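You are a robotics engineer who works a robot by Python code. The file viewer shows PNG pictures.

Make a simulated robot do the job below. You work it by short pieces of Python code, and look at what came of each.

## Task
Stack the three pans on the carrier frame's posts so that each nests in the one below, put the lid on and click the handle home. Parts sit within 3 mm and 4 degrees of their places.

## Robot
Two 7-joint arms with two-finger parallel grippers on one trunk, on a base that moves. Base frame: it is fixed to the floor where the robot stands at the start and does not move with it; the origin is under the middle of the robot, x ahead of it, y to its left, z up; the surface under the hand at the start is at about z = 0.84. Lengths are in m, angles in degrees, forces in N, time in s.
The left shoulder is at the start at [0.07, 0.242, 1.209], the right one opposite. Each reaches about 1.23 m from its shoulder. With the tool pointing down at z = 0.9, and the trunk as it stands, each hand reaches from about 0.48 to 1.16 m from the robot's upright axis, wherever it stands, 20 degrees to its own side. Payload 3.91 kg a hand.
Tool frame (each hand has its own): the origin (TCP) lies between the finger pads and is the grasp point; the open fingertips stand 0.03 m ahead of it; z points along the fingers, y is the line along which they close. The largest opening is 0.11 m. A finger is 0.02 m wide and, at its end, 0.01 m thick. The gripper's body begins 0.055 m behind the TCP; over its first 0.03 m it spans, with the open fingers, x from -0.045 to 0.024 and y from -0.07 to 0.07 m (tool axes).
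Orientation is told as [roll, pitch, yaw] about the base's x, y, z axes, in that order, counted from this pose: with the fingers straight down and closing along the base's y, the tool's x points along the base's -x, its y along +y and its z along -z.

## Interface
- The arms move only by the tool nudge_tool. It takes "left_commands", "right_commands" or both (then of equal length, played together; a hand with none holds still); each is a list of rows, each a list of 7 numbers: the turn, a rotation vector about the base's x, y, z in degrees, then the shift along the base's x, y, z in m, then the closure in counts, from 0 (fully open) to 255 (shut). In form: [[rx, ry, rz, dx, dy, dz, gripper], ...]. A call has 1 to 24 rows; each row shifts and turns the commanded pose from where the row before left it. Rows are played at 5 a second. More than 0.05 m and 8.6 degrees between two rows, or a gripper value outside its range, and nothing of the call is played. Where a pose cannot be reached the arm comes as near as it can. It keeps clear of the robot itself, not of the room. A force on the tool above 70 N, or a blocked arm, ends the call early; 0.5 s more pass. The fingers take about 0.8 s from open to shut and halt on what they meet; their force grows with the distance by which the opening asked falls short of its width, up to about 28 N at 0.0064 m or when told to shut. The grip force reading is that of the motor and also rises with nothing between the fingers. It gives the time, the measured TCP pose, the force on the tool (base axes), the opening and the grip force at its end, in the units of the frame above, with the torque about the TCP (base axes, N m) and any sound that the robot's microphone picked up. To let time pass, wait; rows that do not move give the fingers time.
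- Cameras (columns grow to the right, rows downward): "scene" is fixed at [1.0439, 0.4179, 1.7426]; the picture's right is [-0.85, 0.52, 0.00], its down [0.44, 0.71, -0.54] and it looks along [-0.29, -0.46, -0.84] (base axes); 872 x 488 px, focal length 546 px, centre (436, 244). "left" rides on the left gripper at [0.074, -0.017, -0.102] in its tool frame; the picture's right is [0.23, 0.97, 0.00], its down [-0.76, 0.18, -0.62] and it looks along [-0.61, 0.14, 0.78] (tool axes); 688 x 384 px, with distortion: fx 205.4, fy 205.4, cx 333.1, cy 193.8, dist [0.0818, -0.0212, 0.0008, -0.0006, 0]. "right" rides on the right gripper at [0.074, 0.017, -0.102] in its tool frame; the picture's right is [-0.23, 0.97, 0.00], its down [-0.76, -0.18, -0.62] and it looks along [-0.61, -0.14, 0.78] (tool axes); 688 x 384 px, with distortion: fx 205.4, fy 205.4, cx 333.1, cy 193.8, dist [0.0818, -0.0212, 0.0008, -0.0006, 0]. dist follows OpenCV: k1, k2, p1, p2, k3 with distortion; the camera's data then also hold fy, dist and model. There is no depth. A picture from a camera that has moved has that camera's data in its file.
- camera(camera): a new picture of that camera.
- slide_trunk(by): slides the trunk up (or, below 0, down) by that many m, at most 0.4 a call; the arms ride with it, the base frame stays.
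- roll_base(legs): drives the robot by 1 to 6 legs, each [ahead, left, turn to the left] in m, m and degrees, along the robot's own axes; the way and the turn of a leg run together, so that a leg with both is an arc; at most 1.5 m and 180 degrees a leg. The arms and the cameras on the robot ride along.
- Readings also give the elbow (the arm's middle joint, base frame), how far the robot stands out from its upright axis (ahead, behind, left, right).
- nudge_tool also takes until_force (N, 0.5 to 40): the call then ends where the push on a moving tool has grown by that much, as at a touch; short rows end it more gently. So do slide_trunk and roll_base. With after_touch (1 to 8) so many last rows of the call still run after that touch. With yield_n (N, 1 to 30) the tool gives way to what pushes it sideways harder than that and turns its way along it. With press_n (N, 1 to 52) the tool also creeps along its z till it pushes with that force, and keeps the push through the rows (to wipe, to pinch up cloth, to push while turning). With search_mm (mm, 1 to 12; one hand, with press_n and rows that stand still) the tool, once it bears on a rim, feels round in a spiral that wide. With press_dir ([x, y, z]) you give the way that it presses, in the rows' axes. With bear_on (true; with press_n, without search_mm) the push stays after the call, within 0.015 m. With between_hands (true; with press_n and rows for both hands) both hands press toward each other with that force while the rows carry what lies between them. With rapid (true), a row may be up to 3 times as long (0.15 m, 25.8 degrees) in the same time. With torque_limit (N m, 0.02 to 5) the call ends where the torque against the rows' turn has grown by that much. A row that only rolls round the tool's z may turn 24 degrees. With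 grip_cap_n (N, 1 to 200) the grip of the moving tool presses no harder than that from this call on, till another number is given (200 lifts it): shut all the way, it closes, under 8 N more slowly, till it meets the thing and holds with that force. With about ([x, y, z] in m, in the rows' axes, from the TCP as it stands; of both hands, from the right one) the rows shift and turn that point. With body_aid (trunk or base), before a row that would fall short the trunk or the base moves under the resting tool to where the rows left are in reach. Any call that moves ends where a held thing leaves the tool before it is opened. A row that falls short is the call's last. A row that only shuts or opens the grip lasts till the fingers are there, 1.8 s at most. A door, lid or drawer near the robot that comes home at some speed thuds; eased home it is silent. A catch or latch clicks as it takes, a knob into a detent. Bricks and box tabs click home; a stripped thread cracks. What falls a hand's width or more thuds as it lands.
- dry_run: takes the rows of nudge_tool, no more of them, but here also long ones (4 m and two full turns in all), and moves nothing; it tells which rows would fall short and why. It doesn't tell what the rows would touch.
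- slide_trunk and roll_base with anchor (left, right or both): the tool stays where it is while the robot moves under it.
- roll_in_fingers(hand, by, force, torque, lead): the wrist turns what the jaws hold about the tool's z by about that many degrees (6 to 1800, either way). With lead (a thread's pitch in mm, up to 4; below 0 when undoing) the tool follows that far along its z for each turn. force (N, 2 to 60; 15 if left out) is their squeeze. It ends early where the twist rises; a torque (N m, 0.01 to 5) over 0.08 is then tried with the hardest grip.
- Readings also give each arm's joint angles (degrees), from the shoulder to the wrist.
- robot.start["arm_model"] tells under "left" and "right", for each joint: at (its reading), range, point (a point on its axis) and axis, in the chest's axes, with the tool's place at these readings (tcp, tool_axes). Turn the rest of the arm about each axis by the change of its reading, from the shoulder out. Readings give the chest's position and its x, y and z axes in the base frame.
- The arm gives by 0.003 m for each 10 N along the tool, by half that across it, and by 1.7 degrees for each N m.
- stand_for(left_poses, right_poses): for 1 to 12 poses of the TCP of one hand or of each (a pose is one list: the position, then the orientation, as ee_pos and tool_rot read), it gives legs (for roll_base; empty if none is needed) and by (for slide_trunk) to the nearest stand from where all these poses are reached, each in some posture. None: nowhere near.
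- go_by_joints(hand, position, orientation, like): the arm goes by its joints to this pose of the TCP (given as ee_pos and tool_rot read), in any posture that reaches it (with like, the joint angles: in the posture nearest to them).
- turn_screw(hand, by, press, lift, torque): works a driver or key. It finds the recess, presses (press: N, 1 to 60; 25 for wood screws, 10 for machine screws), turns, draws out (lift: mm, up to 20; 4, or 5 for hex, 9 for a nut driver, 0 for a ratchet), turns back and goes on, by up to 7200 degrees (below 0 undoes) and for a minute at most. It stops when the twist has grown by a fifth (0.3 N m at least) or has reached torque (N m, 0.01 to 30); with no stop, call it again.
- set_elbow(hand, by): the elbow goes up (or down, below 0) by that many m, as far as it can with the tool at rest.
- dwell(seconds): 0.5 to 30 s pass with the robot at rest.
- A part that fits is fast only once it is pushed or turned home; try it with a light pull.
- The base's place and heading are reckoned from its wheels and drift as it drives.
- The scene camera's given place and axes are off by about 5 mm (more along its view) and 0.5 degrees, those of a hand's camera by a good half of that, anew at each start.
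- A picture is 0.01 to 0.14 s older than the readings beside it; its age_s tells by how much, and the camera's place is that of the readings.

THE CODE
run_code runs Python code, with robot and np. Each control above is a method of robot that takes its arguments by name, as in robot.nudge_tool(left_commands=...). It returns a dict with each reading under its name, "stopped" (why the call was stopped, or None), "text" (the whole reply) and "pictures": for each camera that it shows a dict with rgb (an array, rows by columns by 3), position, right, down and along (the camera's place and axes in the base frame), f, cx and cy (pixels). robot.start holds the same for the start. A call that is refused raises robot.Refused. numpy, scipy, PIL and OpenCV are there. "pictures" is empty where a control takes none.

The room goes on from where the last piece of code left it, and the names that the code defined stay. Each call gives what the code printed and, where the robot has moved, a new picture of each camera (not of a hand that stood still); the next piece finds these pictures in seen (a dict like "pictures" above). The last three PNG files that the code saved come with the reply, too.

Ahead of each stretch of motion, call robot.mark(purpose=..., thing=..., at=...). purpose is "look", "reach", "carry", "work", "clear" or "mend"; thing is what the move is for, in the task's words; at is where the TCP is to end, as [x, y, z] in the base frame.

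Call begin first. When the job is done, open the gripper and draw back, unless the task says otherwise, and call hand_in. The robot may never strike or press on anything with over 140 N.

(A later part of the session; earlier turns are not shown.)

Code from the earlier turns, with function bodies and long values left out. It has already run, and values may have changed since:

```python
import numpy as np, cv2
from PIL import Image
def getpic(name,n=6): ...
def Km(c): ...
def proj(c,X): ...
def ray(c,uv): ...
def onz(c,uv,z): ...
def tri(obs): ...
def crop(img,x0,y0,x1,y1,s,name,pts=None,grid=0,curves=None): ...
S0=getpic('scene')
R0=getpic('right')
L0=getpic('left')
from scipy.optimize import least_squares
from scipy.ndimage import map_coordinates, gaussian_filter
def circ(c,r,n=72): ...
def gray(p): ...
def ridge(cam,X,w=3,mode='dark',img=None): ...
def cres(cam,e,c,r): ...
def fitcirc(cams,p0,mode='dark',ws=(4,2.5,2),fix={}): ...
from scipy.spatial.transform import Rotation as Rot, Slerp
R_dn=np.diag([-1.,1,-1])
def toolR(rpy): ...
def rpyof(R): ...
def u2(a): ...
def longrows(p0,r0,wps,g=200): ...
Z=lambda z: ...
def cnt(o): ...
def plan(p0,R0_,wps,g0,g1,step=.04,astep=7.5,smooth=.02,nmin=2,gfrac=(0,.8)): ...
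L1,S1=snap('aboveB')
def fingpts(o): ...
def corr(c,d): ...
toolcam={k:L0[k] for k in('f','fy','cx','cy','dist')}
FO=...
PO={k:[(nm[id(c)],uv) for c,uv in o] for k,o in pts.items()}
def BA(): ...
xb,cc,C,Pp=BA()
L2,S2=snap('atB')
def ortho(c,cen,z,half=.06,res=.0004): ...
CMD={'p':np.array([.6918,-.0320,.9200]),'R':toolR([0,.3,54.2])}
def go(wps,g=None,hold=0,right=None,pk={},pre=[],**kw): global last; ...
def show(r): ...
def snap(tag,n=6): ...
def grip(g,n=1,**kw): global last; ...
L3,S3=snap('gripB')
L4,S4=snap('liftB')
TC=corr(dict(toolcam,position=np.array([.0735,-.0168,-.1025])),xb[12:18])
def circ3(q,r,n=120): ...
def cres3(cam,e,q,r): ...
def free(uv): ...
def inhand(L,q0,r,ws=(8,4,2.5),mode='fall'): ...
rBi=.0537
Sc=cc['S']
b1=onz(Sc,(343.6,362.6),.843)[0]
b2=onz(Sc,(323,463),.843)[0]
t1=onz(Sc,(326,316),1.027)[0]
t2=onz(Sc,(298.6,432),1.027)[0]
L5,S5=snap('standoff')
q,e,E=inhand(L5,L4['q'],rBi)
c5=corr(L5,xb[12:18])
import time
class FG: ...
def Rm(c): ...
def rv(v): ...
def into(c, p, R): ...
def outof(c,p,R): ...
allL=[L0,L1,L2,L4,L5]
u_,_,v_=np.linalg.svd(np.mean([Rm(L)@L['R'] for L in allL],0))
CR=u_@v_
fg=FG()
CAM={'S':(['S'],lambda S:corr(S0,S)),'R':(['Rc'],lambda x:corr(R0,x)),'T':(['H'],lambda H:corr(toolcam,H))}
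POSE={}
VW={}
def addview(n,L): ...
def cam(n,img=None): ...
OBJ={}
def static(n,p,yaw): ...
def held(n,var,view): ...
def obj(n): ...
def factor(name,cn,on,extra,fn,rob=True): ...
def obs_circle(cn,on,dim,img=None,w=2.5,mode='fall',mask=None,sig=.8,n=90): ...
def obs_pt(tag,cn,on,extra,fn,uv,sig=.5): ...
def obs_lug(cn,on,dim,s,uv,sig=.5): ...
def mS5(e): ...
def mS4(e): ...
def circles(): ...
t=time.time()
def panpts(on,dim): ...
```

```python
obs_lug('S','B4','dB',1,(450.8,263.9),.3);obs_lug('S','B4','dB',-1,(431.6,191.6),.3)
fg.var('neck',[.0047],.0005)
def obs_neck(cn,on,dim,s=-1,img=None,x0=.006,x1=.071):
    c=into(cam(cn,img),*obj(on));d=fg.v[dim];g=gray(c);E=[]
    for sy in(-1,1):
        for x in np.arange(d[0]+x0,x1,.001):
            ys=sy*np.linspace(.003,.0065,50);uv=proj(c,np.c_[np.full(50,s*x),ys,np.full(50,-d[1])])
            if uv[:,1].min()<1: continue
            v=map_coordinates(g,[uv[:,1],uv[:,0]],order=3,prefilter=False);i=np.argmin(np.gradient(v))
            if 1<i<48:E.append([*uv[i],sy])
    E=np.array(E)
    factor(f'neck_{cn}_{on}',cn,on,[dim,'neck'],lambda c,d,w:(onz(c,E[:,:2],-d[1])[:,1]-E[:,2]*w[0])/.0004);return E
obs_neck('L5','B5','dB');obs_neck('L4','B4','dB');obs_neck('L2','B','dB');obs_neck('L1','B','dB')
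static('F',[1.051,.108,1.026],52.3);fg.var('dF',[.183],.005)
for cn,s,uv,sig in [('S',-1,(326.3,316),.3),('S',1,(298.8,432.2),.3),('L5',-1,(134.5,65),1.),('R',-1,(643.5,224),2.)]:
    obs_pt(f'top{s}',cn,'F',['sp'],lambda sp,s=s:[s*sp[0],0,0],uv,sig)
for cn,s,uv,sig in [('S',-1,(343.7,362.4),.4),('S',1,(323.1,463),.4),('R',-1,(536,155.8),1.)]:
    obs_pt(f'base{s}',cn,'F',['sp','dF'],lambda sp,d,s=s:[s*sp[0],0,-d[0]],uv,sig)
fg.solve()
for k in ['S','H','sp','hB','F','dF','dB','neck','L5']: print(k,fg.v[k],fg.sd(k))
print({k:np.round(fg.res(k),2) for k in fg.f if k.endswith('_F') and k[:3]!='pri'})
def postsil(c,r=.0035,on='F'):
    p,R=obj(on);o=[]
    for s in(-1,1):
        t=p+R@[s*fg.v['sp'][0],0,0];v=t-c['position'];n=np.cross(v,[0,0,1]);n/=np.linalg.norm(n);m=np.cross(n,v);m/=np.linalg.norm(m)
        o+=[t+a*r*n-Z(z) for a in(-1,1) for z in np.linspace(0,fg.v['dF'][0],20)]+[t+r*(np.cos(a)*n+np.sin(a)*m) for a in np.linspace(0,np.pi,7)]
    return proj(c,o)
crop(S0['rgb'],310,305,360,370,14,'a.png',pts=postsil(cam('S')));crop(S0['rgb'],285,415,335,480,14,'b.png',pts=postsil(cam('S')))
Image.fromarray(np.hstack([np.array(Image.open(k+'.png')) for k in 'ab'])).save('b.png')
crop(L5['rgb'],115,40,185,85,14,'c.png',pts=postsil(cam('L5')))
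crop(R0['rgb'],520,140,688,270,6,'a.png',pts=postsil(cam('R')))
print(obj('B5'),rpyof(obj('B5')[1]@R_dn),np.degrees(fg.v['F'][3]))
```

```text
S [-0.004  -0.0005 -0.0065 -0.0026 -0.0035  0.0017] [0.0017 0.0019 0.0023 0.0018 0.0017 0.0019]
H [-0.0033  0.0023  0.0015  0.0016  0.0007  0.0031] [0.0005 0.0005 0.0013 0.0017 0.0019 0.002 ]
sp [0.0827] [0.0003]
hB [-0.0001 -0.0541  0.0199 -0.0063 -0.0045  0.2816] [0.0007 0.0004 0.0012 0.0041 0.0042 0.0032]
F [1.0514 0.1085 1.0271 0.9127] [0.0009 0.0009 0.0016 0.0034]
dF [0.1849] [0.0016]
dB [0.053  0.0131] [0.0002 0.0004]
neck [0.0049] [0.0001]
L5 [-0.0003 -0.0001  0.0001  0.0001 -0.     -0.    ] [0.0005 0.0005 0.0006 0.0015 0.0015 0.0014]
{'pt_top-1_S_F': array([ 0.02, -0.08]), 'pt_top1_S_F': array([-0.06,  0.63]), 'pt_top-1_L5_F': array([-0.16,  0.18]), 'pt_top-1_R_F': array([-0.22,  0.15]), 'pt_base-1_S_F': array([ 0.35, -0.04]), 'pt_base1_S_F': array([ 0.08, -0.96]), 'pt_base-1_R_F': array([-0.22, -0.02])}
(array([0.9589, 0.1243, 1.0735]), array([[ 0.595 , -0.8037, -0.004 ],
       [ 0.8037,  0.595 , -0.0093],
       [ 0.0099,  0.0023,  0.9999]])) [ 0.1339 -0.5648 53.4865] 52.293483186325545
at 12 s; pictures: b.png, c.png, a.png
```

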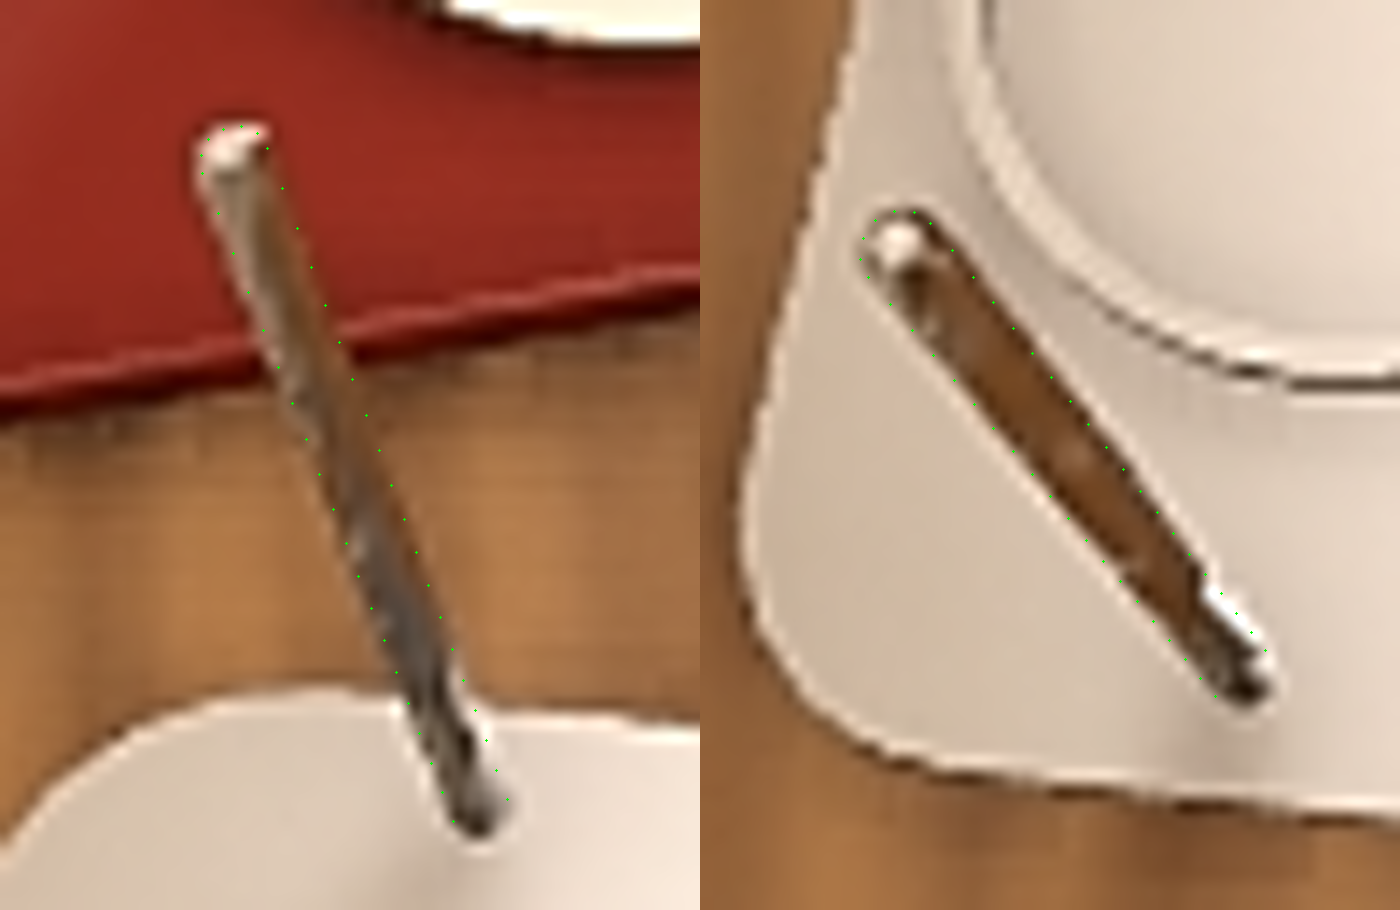

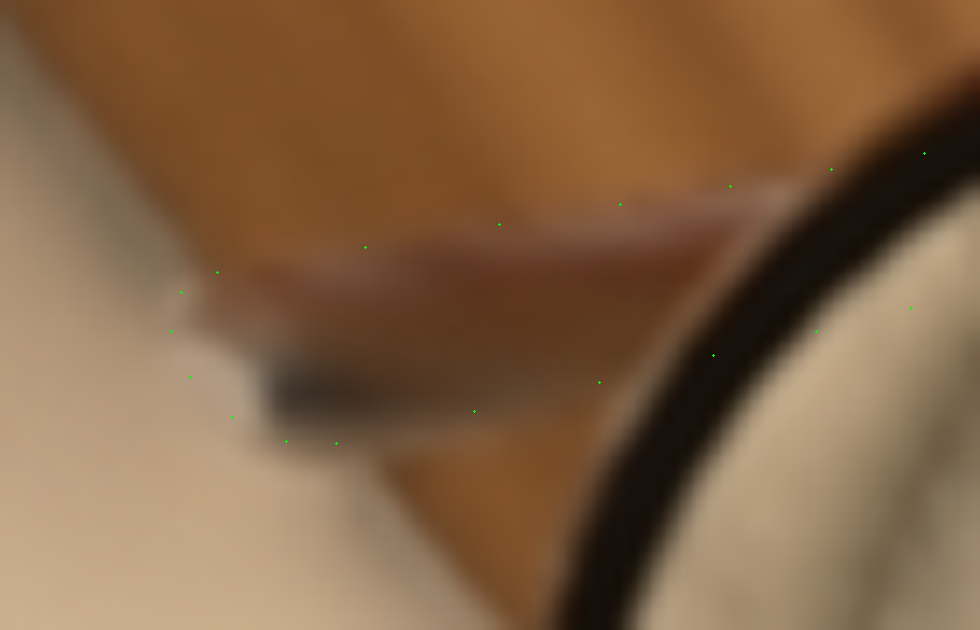

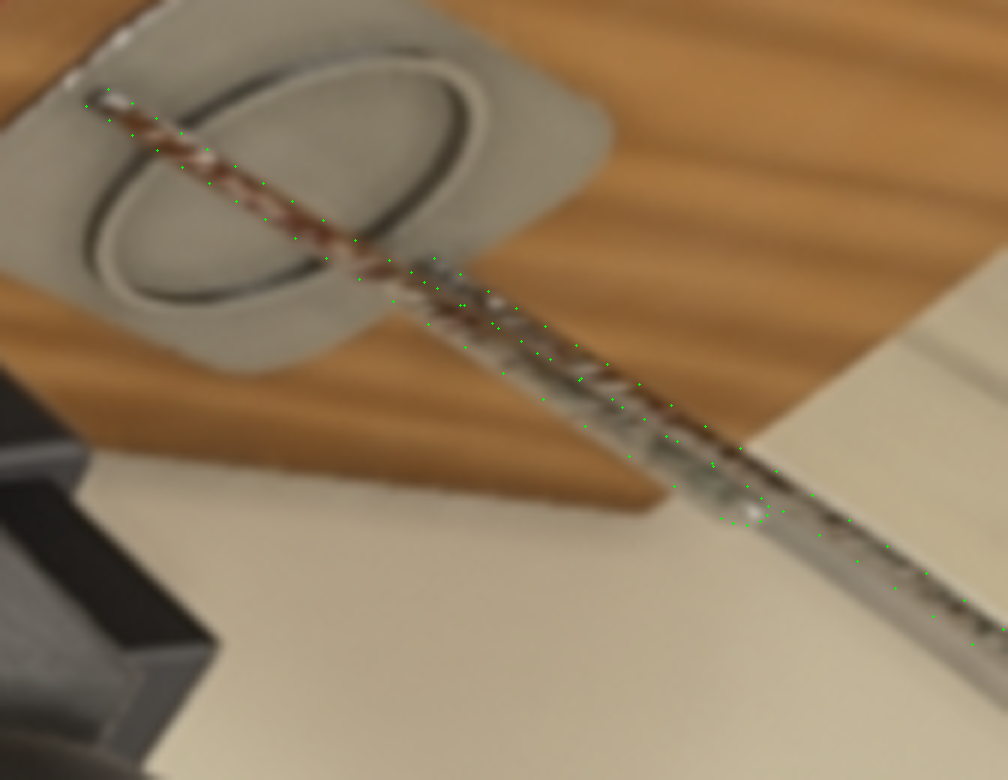

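```python
def aim(on,view,p,yaw):
    # commanded pose that puts held object at p, level, yaw (deg)
    po,Ro=obj(on);ph,Rh=POSE[view](fg.v[view]);dR=rv([0,0,np.radians(yaw)])@Ro.T
    ph2=np.array(p)+dR@(ph-po);c=VW[view]['cmd']
    return c['p']+ph2-ph,dR@c['R']
F=fg.v['F'];tp,tR=aim('B5','L5',[F[0],F[1],1.054],np.degrees(F[3]));print(tp,rpyof(tR))
go([(tp+[-.025,.012,.012],tR),(tp,tR)],pk=dict(step=.02,smooth=.01),hold=2)
L6,S6=snap('hoverB')
addview('L6',L6);held('B6','hB','L6')
print(POSE['L6'](np.zeros(6))[0],rpyof(POSE['L6'](np.zeros(6))[1]))
q,e,E=inhand(L6,L4['q'],rBi);print(q[:3],np.degrees(q[3:]),e)
crop(S6['rgb'],255,320,365,445,9,'a.png',pts=proj(cam('S'),panpts('B6','dB')),grid=10)
crop(S6['rgb'],278,410,318,445,24,'b.png',grid=5)
print(obj('B6')[0],rpyof(obj('B6')[1]@R_dn))
```

```text
[1.0185 0.1501 1.0702] [-0.2852  0.5056 36.205 ]
9 rows; cmd [1.0185 0.1501 1.0702] [-0.29  0.51 36.21] stop: None 
   pos [1.0192, 0.1508, 1.0705] rot [-0.3, 0.0, 36.2] F [0.8, 0.0, -3.9] T [0.16, 0.09, 0.03] open 0.0035 grip 27.9 {'left_mean force': [0.37, -0.12, -3.27], 'right_mean force': [-0.12, 0.35, 0.27]}
[1.0193 0.1511 1.071 ] [-0.3139  0.0288 36.271 ]
[-0.0009 -0.0545  0.0198] [-0.466  -0.0322] 0.09515859367256099
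[1.0515 0.1075 1.0514] [-0.0205 -0.2324 52.4056]
at 14 s; pictures: scene, left, a.png, b.png
```

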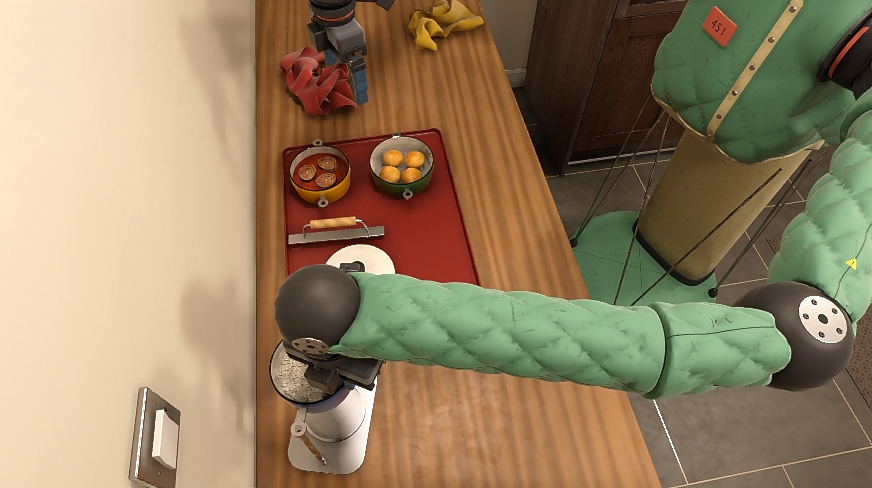

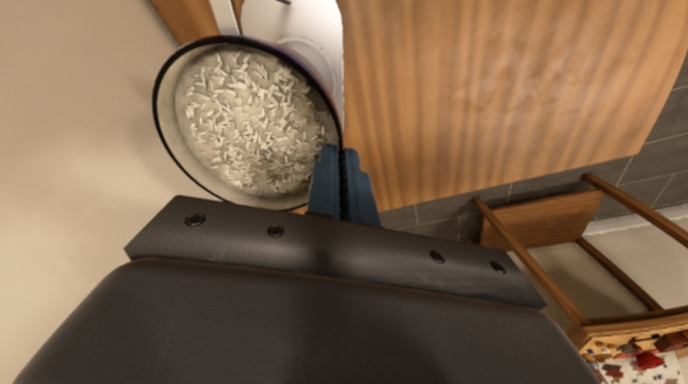

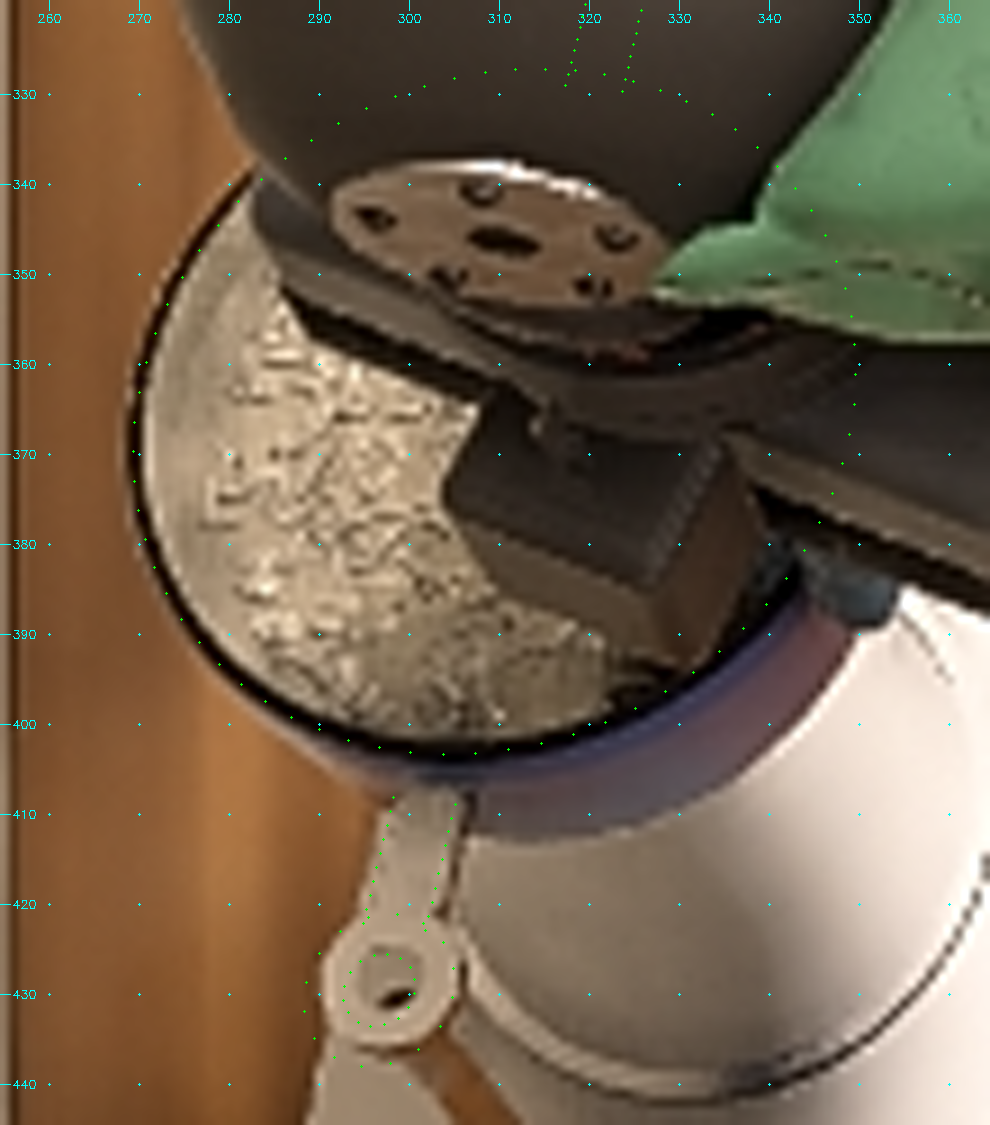

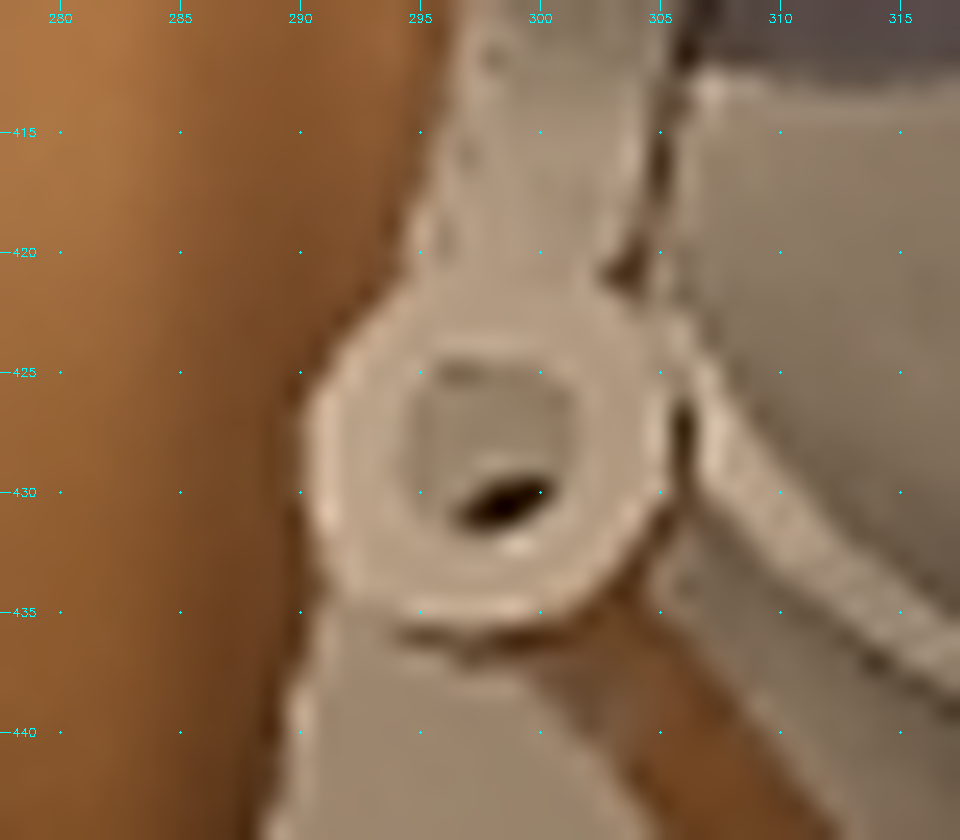

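```python
obs_lug('S','B6','dB',1,(297.9,428.1),.3)
mS6=lambda e:((e[:,0]<281)&(e[:,1]>341))|((e[:,1]>390)&(e[:,0]<320))
obs_circle('S','B6','dB',S6,mask=mS6);fg.solve();obs_circle('S','B6','dB',S6,mask=mS6);fg.solve()
def lugerr(on,dim,fr='F'):
    k1,f1=OBJ[on];ks=k1+[fr,'sp',dim]
    def fn(*a):
        p,R=f1(*a[:len(k1)]);pf,Rf=OBJ[fr][1](a[-3]);sp=a[-2][0]
        return np.r_[[p+R@[s*sp,0,-a[-1][1]]-pf-Rf@[s*sp,0,0] for s in(-1,1)]]*1000
    r,s=fg.ev(ks,fn);print('lug-post mm',np.round(r,2),'sd',np.round(s,2))
lugerr('B6','dB');print(fg.v['L6'],fg.v['L5'],fg.v['F'],fg.v['S'])
def plate(d,n=14):
    a,b,r=d[:3];o=[]
    for k,(sx,sy) in enumerate([(1,1),(-1,1),(-1,-1),(1,-1)]):
        t=np.radians(np.linspace(90*k,90*k+90,n));o.append(np.c_[sx*(a-r)+r*np.cos(t),sy*(b-r)+r*np.sin(t)])
    o2=[]
    for k in range(4): o2+=[o[k],np.linspace(o[k][-1],o[(k+1)%4][0],22)[1:-1]]
    return np.vstack(o2)
pf,Rf=obj('F');X=plate([.099,.0625,.03]);X=pf+np.c_[X,np.full(len(X),-fg.v['dF'][0])]@Rf.T
crop(S0['rgb'],280,340,390,480,6,'a.png',pts=proj(cam('S'),X))
crop(L6['rgb'],200,0,360,130,7,'b.png',pts=np.vstack([proj(cam('L6'),X),proj(cam('L6'),circ(pf+Rf@[-.0827,0,-fg.v['dF'][0]],.0035,12))]),grid=10)
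```

```text
lug-post mm [-1.4  -1.94 10.71 -1.83 -1.61 11.34] sd [0.46 0.61 1.26 0.39 0.57 1.24]
[-0.0007 -0.0003  0.0001  0.      0.0001 -0.0001] [ 0.0004  0.0002 -0.      0.0001 -0.0001  0.0002] [1.0524 0.1089 1.0271 0.9129] [-0.0041 -0.0011 -0.0097 -0.0019 -0.0034  0.0024]
at 14 s; pictures: a.png, b.png
```

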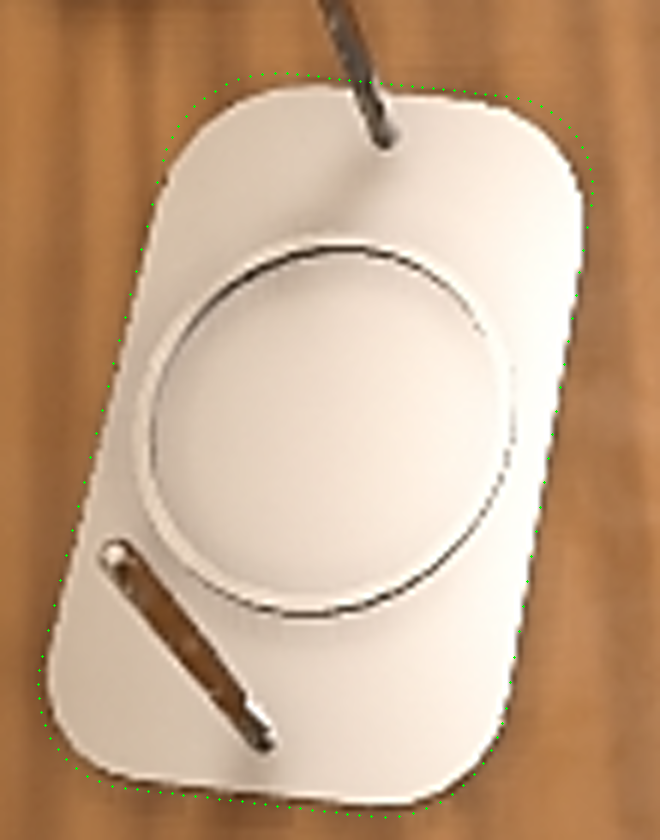

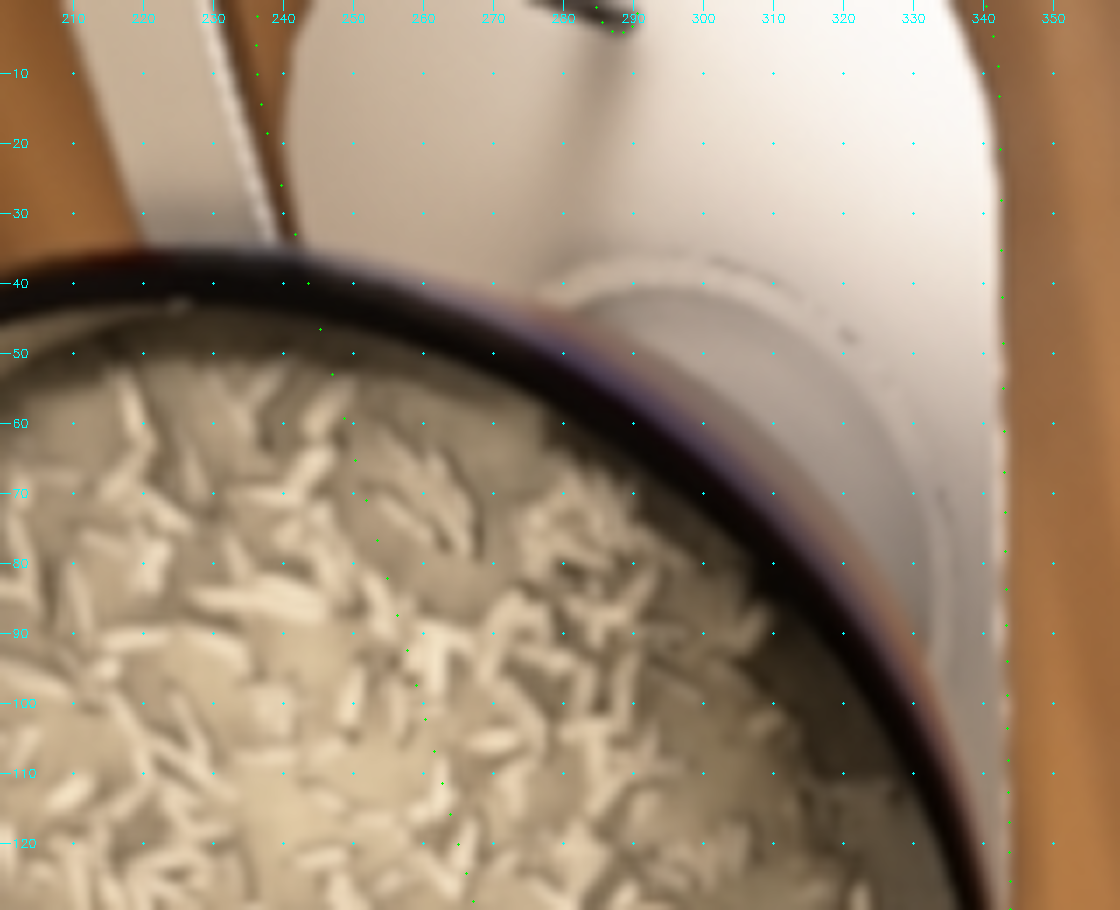

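```python
fg.var('dP',[.097,.061,.033],.004)
def obs_plate(cn,on='F',img=None,mask=None,w=2.5):
    c=into(cam(cn,img),*obj(on));X=plate(fg.v['dP']);e=ridge(c,np.c_[X,np.full(len(X),-fg.v['dF'][0])],w,'fall',img=c['f32'][...,2])
    if mask is not None:e=e[mask(e)]
    def fn(c,d,dF):
        Y=onz(c,e,-dF[0]);q=np.abs(Y[:,:2])-(d[:2]-d[2]);sd=np.linalg.norm(np.maximum(q,0),axis=1)+np.minimum(q.max(1),0)-d[2]
        return sd/.0015
    factor(f'plate_{cn}_{on}',cn,on,['dP','dF'],fn,.5);return e
for i in range(2):
    obs_plate('S');obs_plate('R');obs_plate('L6',mask=lambda e:(e[:,1]<30)|((e[:,0]>338)&(e[:,1]<115)));obs_plate('L5',mask=lambda e:(e[:,1]<36)&(e[:,0]>244));fg.solve()
lugerr('B6','dB');print(fg.v['dP'],fg.v['dF'],fg.v['F'],{k:round(float(np.median(np.abs(fg.res(k)))),2) for k in fg.f if k[:5]=='plate'})
F=fg.v['F'];tp,tR=aim('B6','L6',[F[0],F[1],1.049],np.degrees(F[3]));print(tp,rpyof(tR),CMD['p'])
```

```text
lug-post mm [-1.33 -2.25 10.37 -1.66 -2.   10.79] sd [0.38 0.49 1.14 0.35 0.46 1.06]
[0.0965 0.0618 0.0364] [0.1868] [1.0523 0.1092 1.0275 0.914 ] {'plate_S_F': 0.32, 'plate_R_F': 0.54, 'plate_L6_F': 0.3, 'plate_L5_F': 0.4}
[1.0202 0.1523 1.0677] [-0.3065  0.651  36.065 ] [1.0185 0.1501 1.0702]
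at 14 s; pictures: none, as the robot has not moved
```

```python
go([(tp+Z(.001),tR),(tp-Z(.025),tR)],pk=dict(step=.004,smooth=0),until_force=3,hold=3)
L7,S7=snap('threadB')
q,e,E=inhand(L7,L4['q'],rBi);print(q[:3],np.degrees(q[3:]),e)
crop(S7['rgb'],255,340,385,480,7,'a.png',grid=10)
```

```text
13 rows; cmd [1.0202 0.1523 1.0427] [-0.31  0.65 36.07] stop: None 
   pos [1.0234, 0.1527, 1.0448] rot [-0.2, 0.4, 36.0] F [-2.6, -0.5, -3.0] T [0.17, 0.11, 0.0] open 0.0035 grip 27.7 {'left_mean force': [-1.68, 0.26, -3.03], 'right_mean force': [-0.13, -0.06, -0.49]}
[-0.001  -0.0546  0.0198] [-0.5314 -0.0741] 0.09741519145243124
at 17 s; pictures: scene, left, a.png
```

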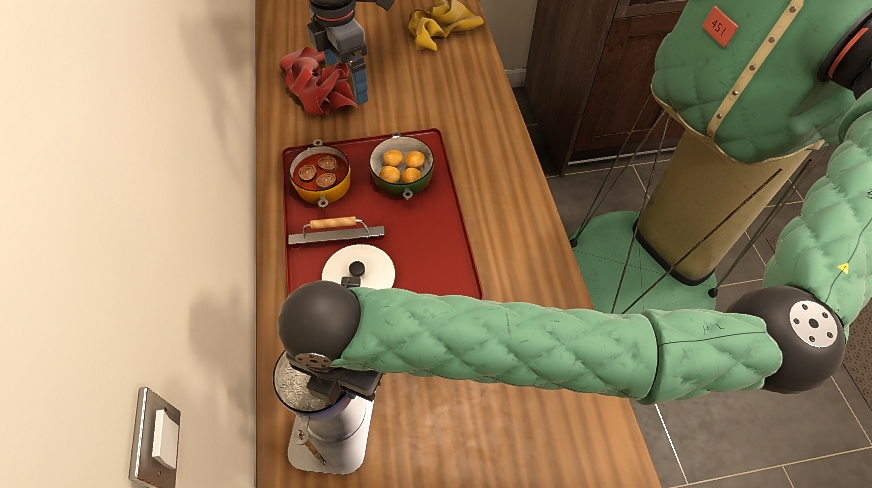

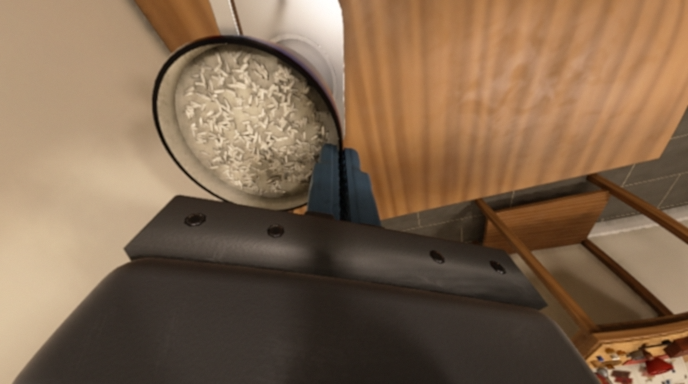

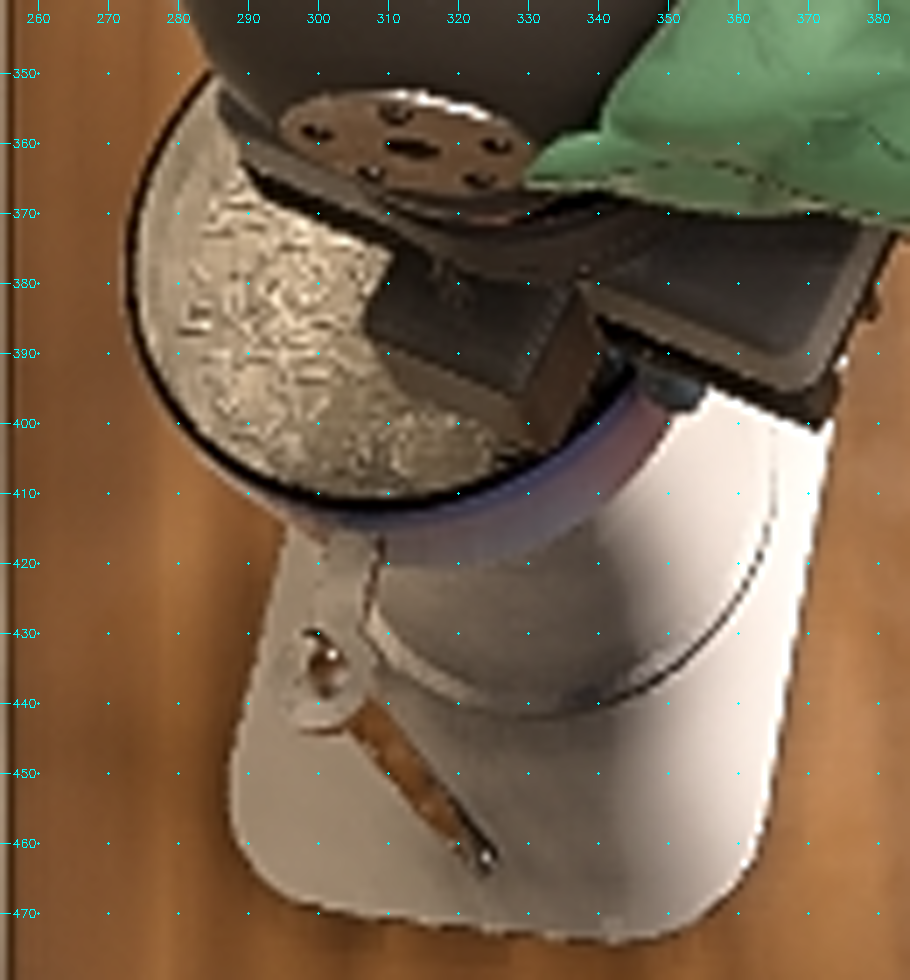

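```python
addview('L7',L7);held('B7','hB','L7')
mS7=lambda e:((e[:,0]<284)&(e[:,1]>353))|((e[:,1]>400)&(e[:,0]<322))
for i in range(2):
    obs_circle('S','B7','dB',S7,mask=mS7,w=3);obs_plate('L7',mask=lambda e:((e[:,0]>338)&(e[:,1]<115)));fg.solve()
lugerr('B7','dB')
F=fg.v['F'];tp,tR=aim('B7','L7',[F[0],F[1],1.02],np.degrees(F[3]));print(tp,rpyof(tR),CMD['p'])
tR=CMD['R']
go([(tp,tR),([tp[0],tp[1],.94],tR)],pk=dict(step=.01,smooth=0),until_force=4,hold=3)
L8,S8=snap('lowB')
q,e,E=inhand(L8,L4['q'],rBi);print(q[:3],np.degrees(q[3:]),e)
crop(S8['rgb'],255,340,385,480,7,'a.png',grid=10)
```

```text
lug-post mm [  1.3    0.26 -15.71   1.59   0.03 -15.94] sd [0.37 0.47 1.15 0.37 0.47 1.06]
[1.0185 0.1522 1.0376] [-0.5387  0.5023 36.1919] [1.0202 0.1523 1.0427]
16 rows; cmd [1.0185 0.1522 0.94  ] [-0.31  0.65 36.07] stop: None 
   pos [1.0187, 0.152, 0.9426] rot [-0.2, 0.3, 36.0] F [0.3, -0.6, -3.3] T [0.16, 0.08, -0.01] open 0.0035 grip 28.2 {'left_mean force': [-0.03, -0.14, -3.23], 'right_mean force': [0.08, -0.11, 0.2]}
[-0.001  -0.0546  0.0198] [-0.5307 -0.0837] 0.08977676408401652
at 22 s; pictures: scene, left, a.png
```

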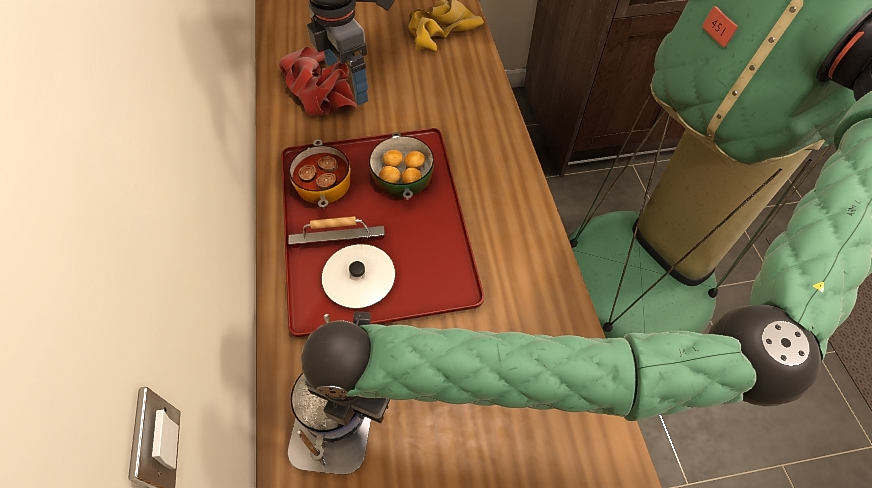

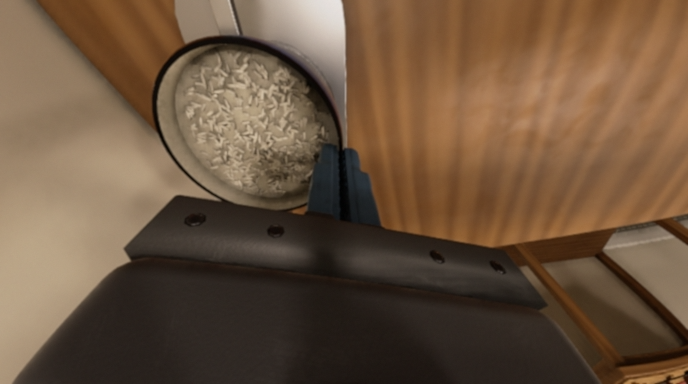

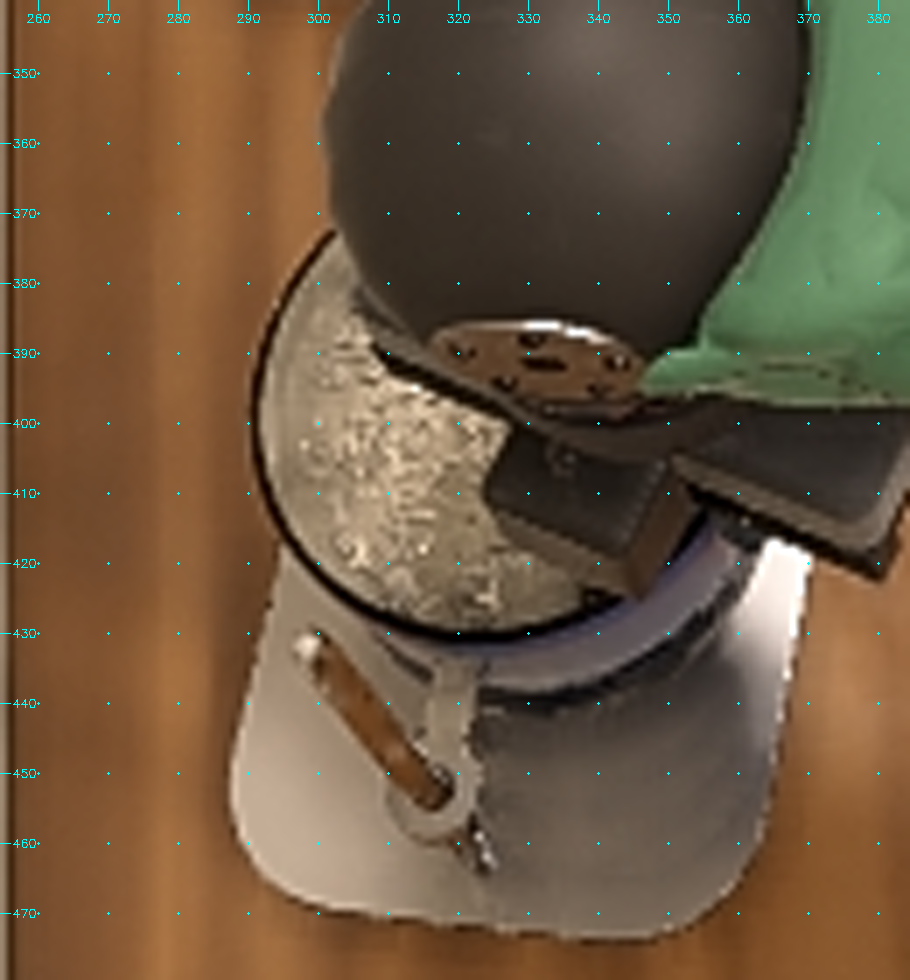

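```python
keep=dict(CMD)
go([(CMD['p']-Z(.028),CMD['R'])],pk=dict(step=.002),until_force=4)
L9,S9=snap('seatB')
print(L9['position']-L9['R']@toolcam['position'])
q,e,E=inhand(L9,L4['q'],rBi);print(q[:3],np.degrees(q[3:]),e)
crop(S9['rgb'],255,340,385,480,7,'a.png',grid=10)
```

```text
17 rows; cmd [1.0199 0.1528 0.9225] [-0.5  0.3 36. ] stop: stopped in row 14 (left hand): the force on the tool changed by as much as was asked; the commanded pose now lies on the row's line, as far along as the tool got 
   pos [1.0199, 0.1528, 0.9225] rot [-0.5, 0.3, 36.0] F [1.3, -1.0, -1.3] T [0.03, 0.07, 0.04] open 0.0035 grip 28.1 {}
[1.0188 0.1538 0.9226]
[-0.001  -0.0545  0.0196] [-0.356  -0.1916] 0.0922642874440989
at 25 s; pictures: scene, left, a.png
```

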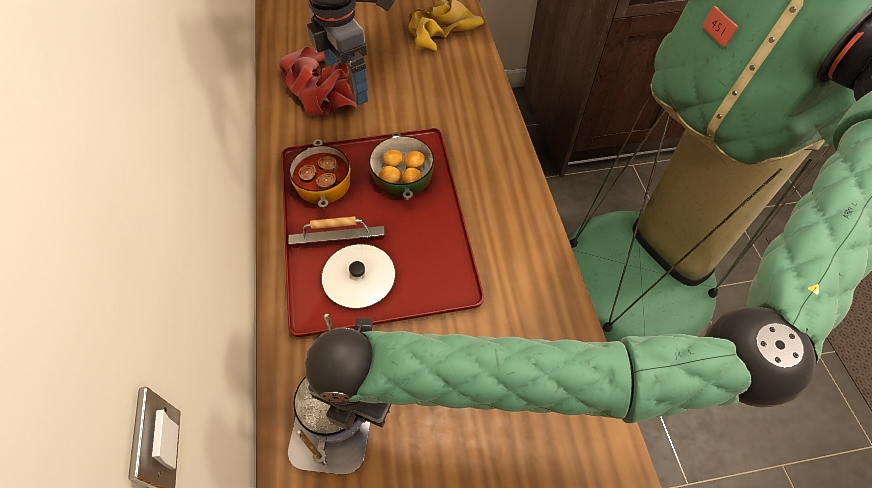

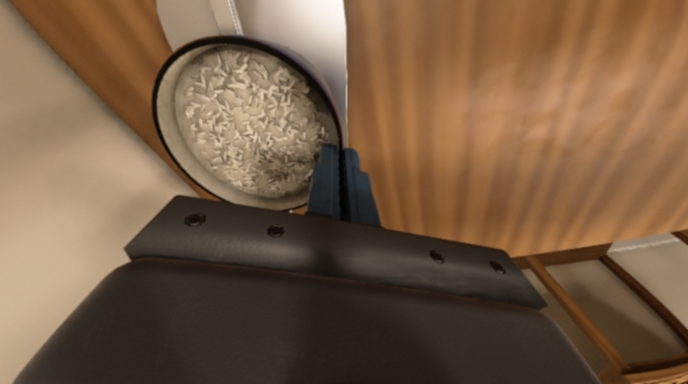

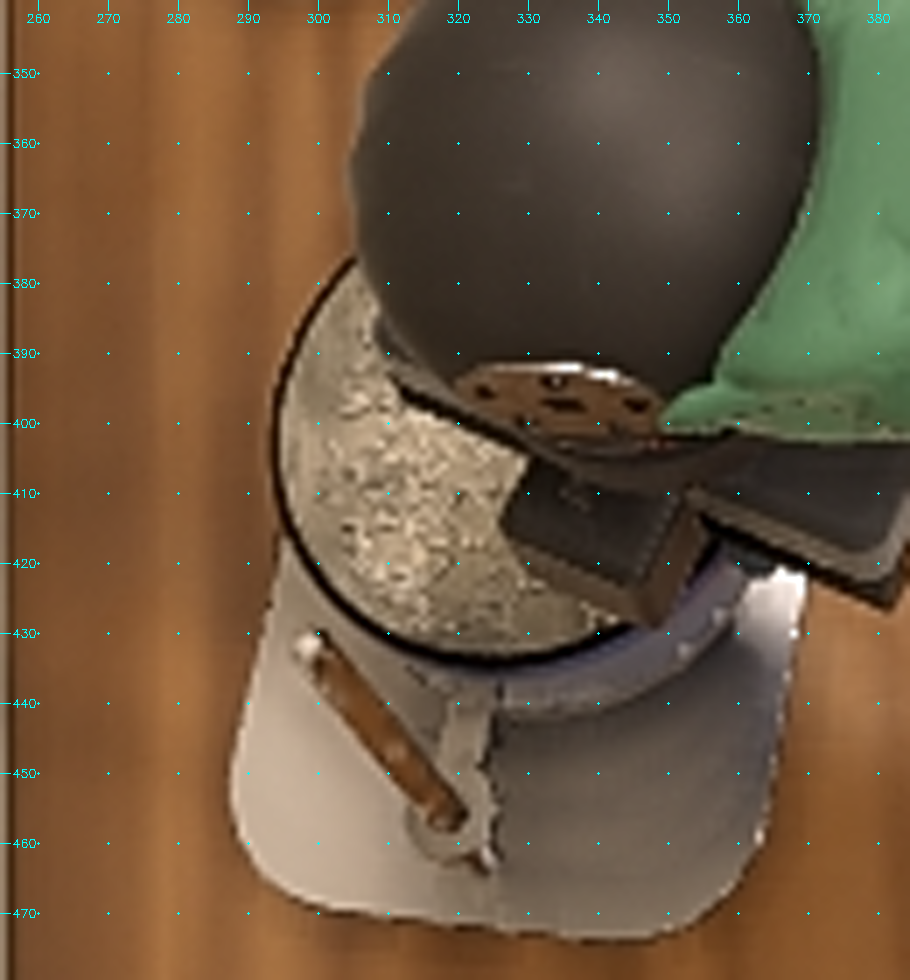

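```python
print(onz(cam('S'),[(562,178),(620,165),(524,88)],0))
print(fg.v['Y'],fg.v['dY'],fg.v['G'],fg.v['dG'])
for k,z in (('Y',.878),('G',.87)):
    o=np.hstack([ortho(cam(c),fg.v[k],z,.09,.0004) for c in('S','R')]).clip(0,255).astype(np.uint8).copy()
    for a in range(100,200,10):
        p=u2(a)*fg.v['d'+k][0]/.0004+225
        for dx in(0,450):cv2.circle(o,(int(p[0])+dx,int(p[1])),2,(0,255,0),-1);cv2.putText(o,str(a),(int(p[0])-32+dx,int(p[1])+6),0,.4,(0,255,255))
    Image.fromarray(o).save(k+'.png')
```

```text
[[-0.1712 -0.5505  0.    ]
 [-0.4256 -0.4782  0.    ]
 [-0.3645 -1.0742  0.    ]]
[ 0.8614 -0.339   0.8959  1.2016] [0.0585 0.0131] [ 0.7049 -0.2722  0.8925  1.2073] [0.0652 0.0129]
at 25 s; pictures: Y.png, G.png
```

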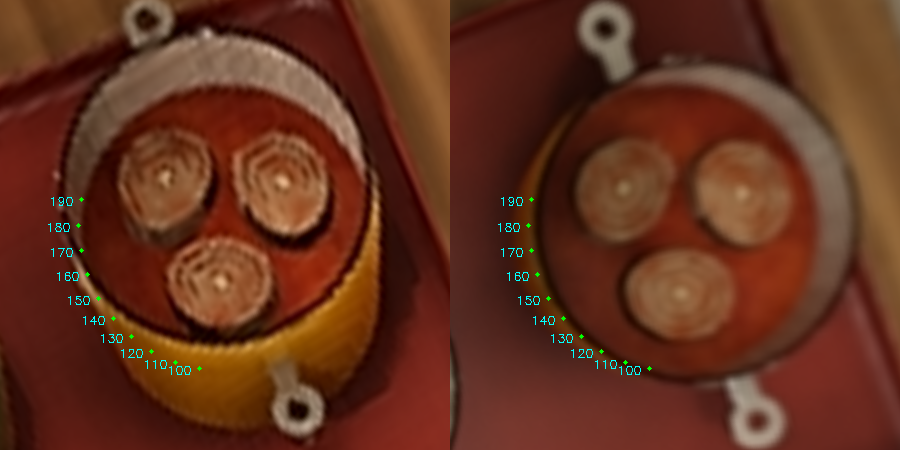

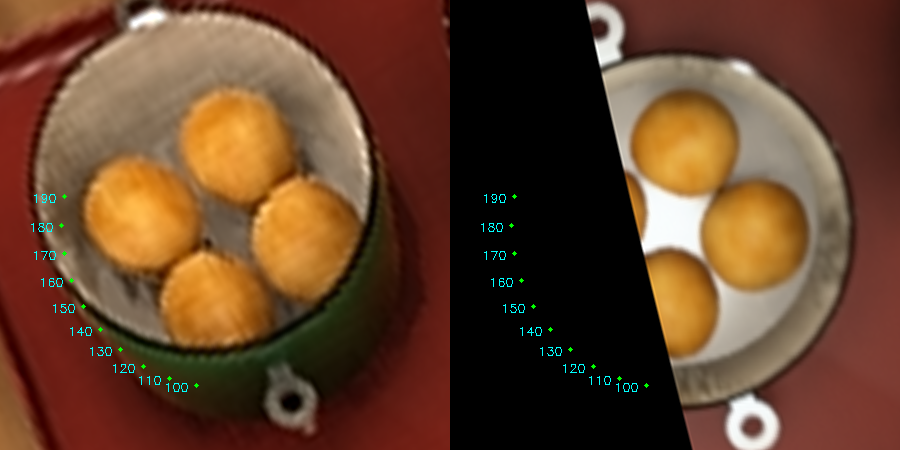

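```python
CMD['p']=np.array([keep['p'][0],keep['p'][1],.9220]);CMD['R']=keep['R']
robot.mark(purpose='clear',thing='blue pan (smallest)',at=[.99,.14,1.085])
go([(CMD['p']+Z(.10),CMD['R']),([.99,.14,1.085],[0,0,38])],g=cnt(.022),pre=[[0,0,0,0,0,0,cnt(.022)]])
L10,S10=snap('afterB');R10=getpic('right')
addview('L10',L10)
static('Bs',[*fg.v['F'][:2],.903],52.3)
crop(L10['rgb'],170,0,400,220,5,'a.png',pts=proj(cam('L10'),panpts('Bs','dB')),grid=10)
crop(R10['rgb'],500,110,688,270,6,'b.png',grid=10)
```

```text
8 rows; cmd [0.99  0.14  1.085] [ 0.  0. 38.] stop: None 
   pos [0.9917, 0.1413, 1.084] rot [0.3, -0.2, 37.8] F [-0.5, -1.0, 1.1] T [-0.01, 0.02, 0.01] open 0.0225 grip 0.1 {}
at 27 s; pictures: scene, left, a.png, b.png
```

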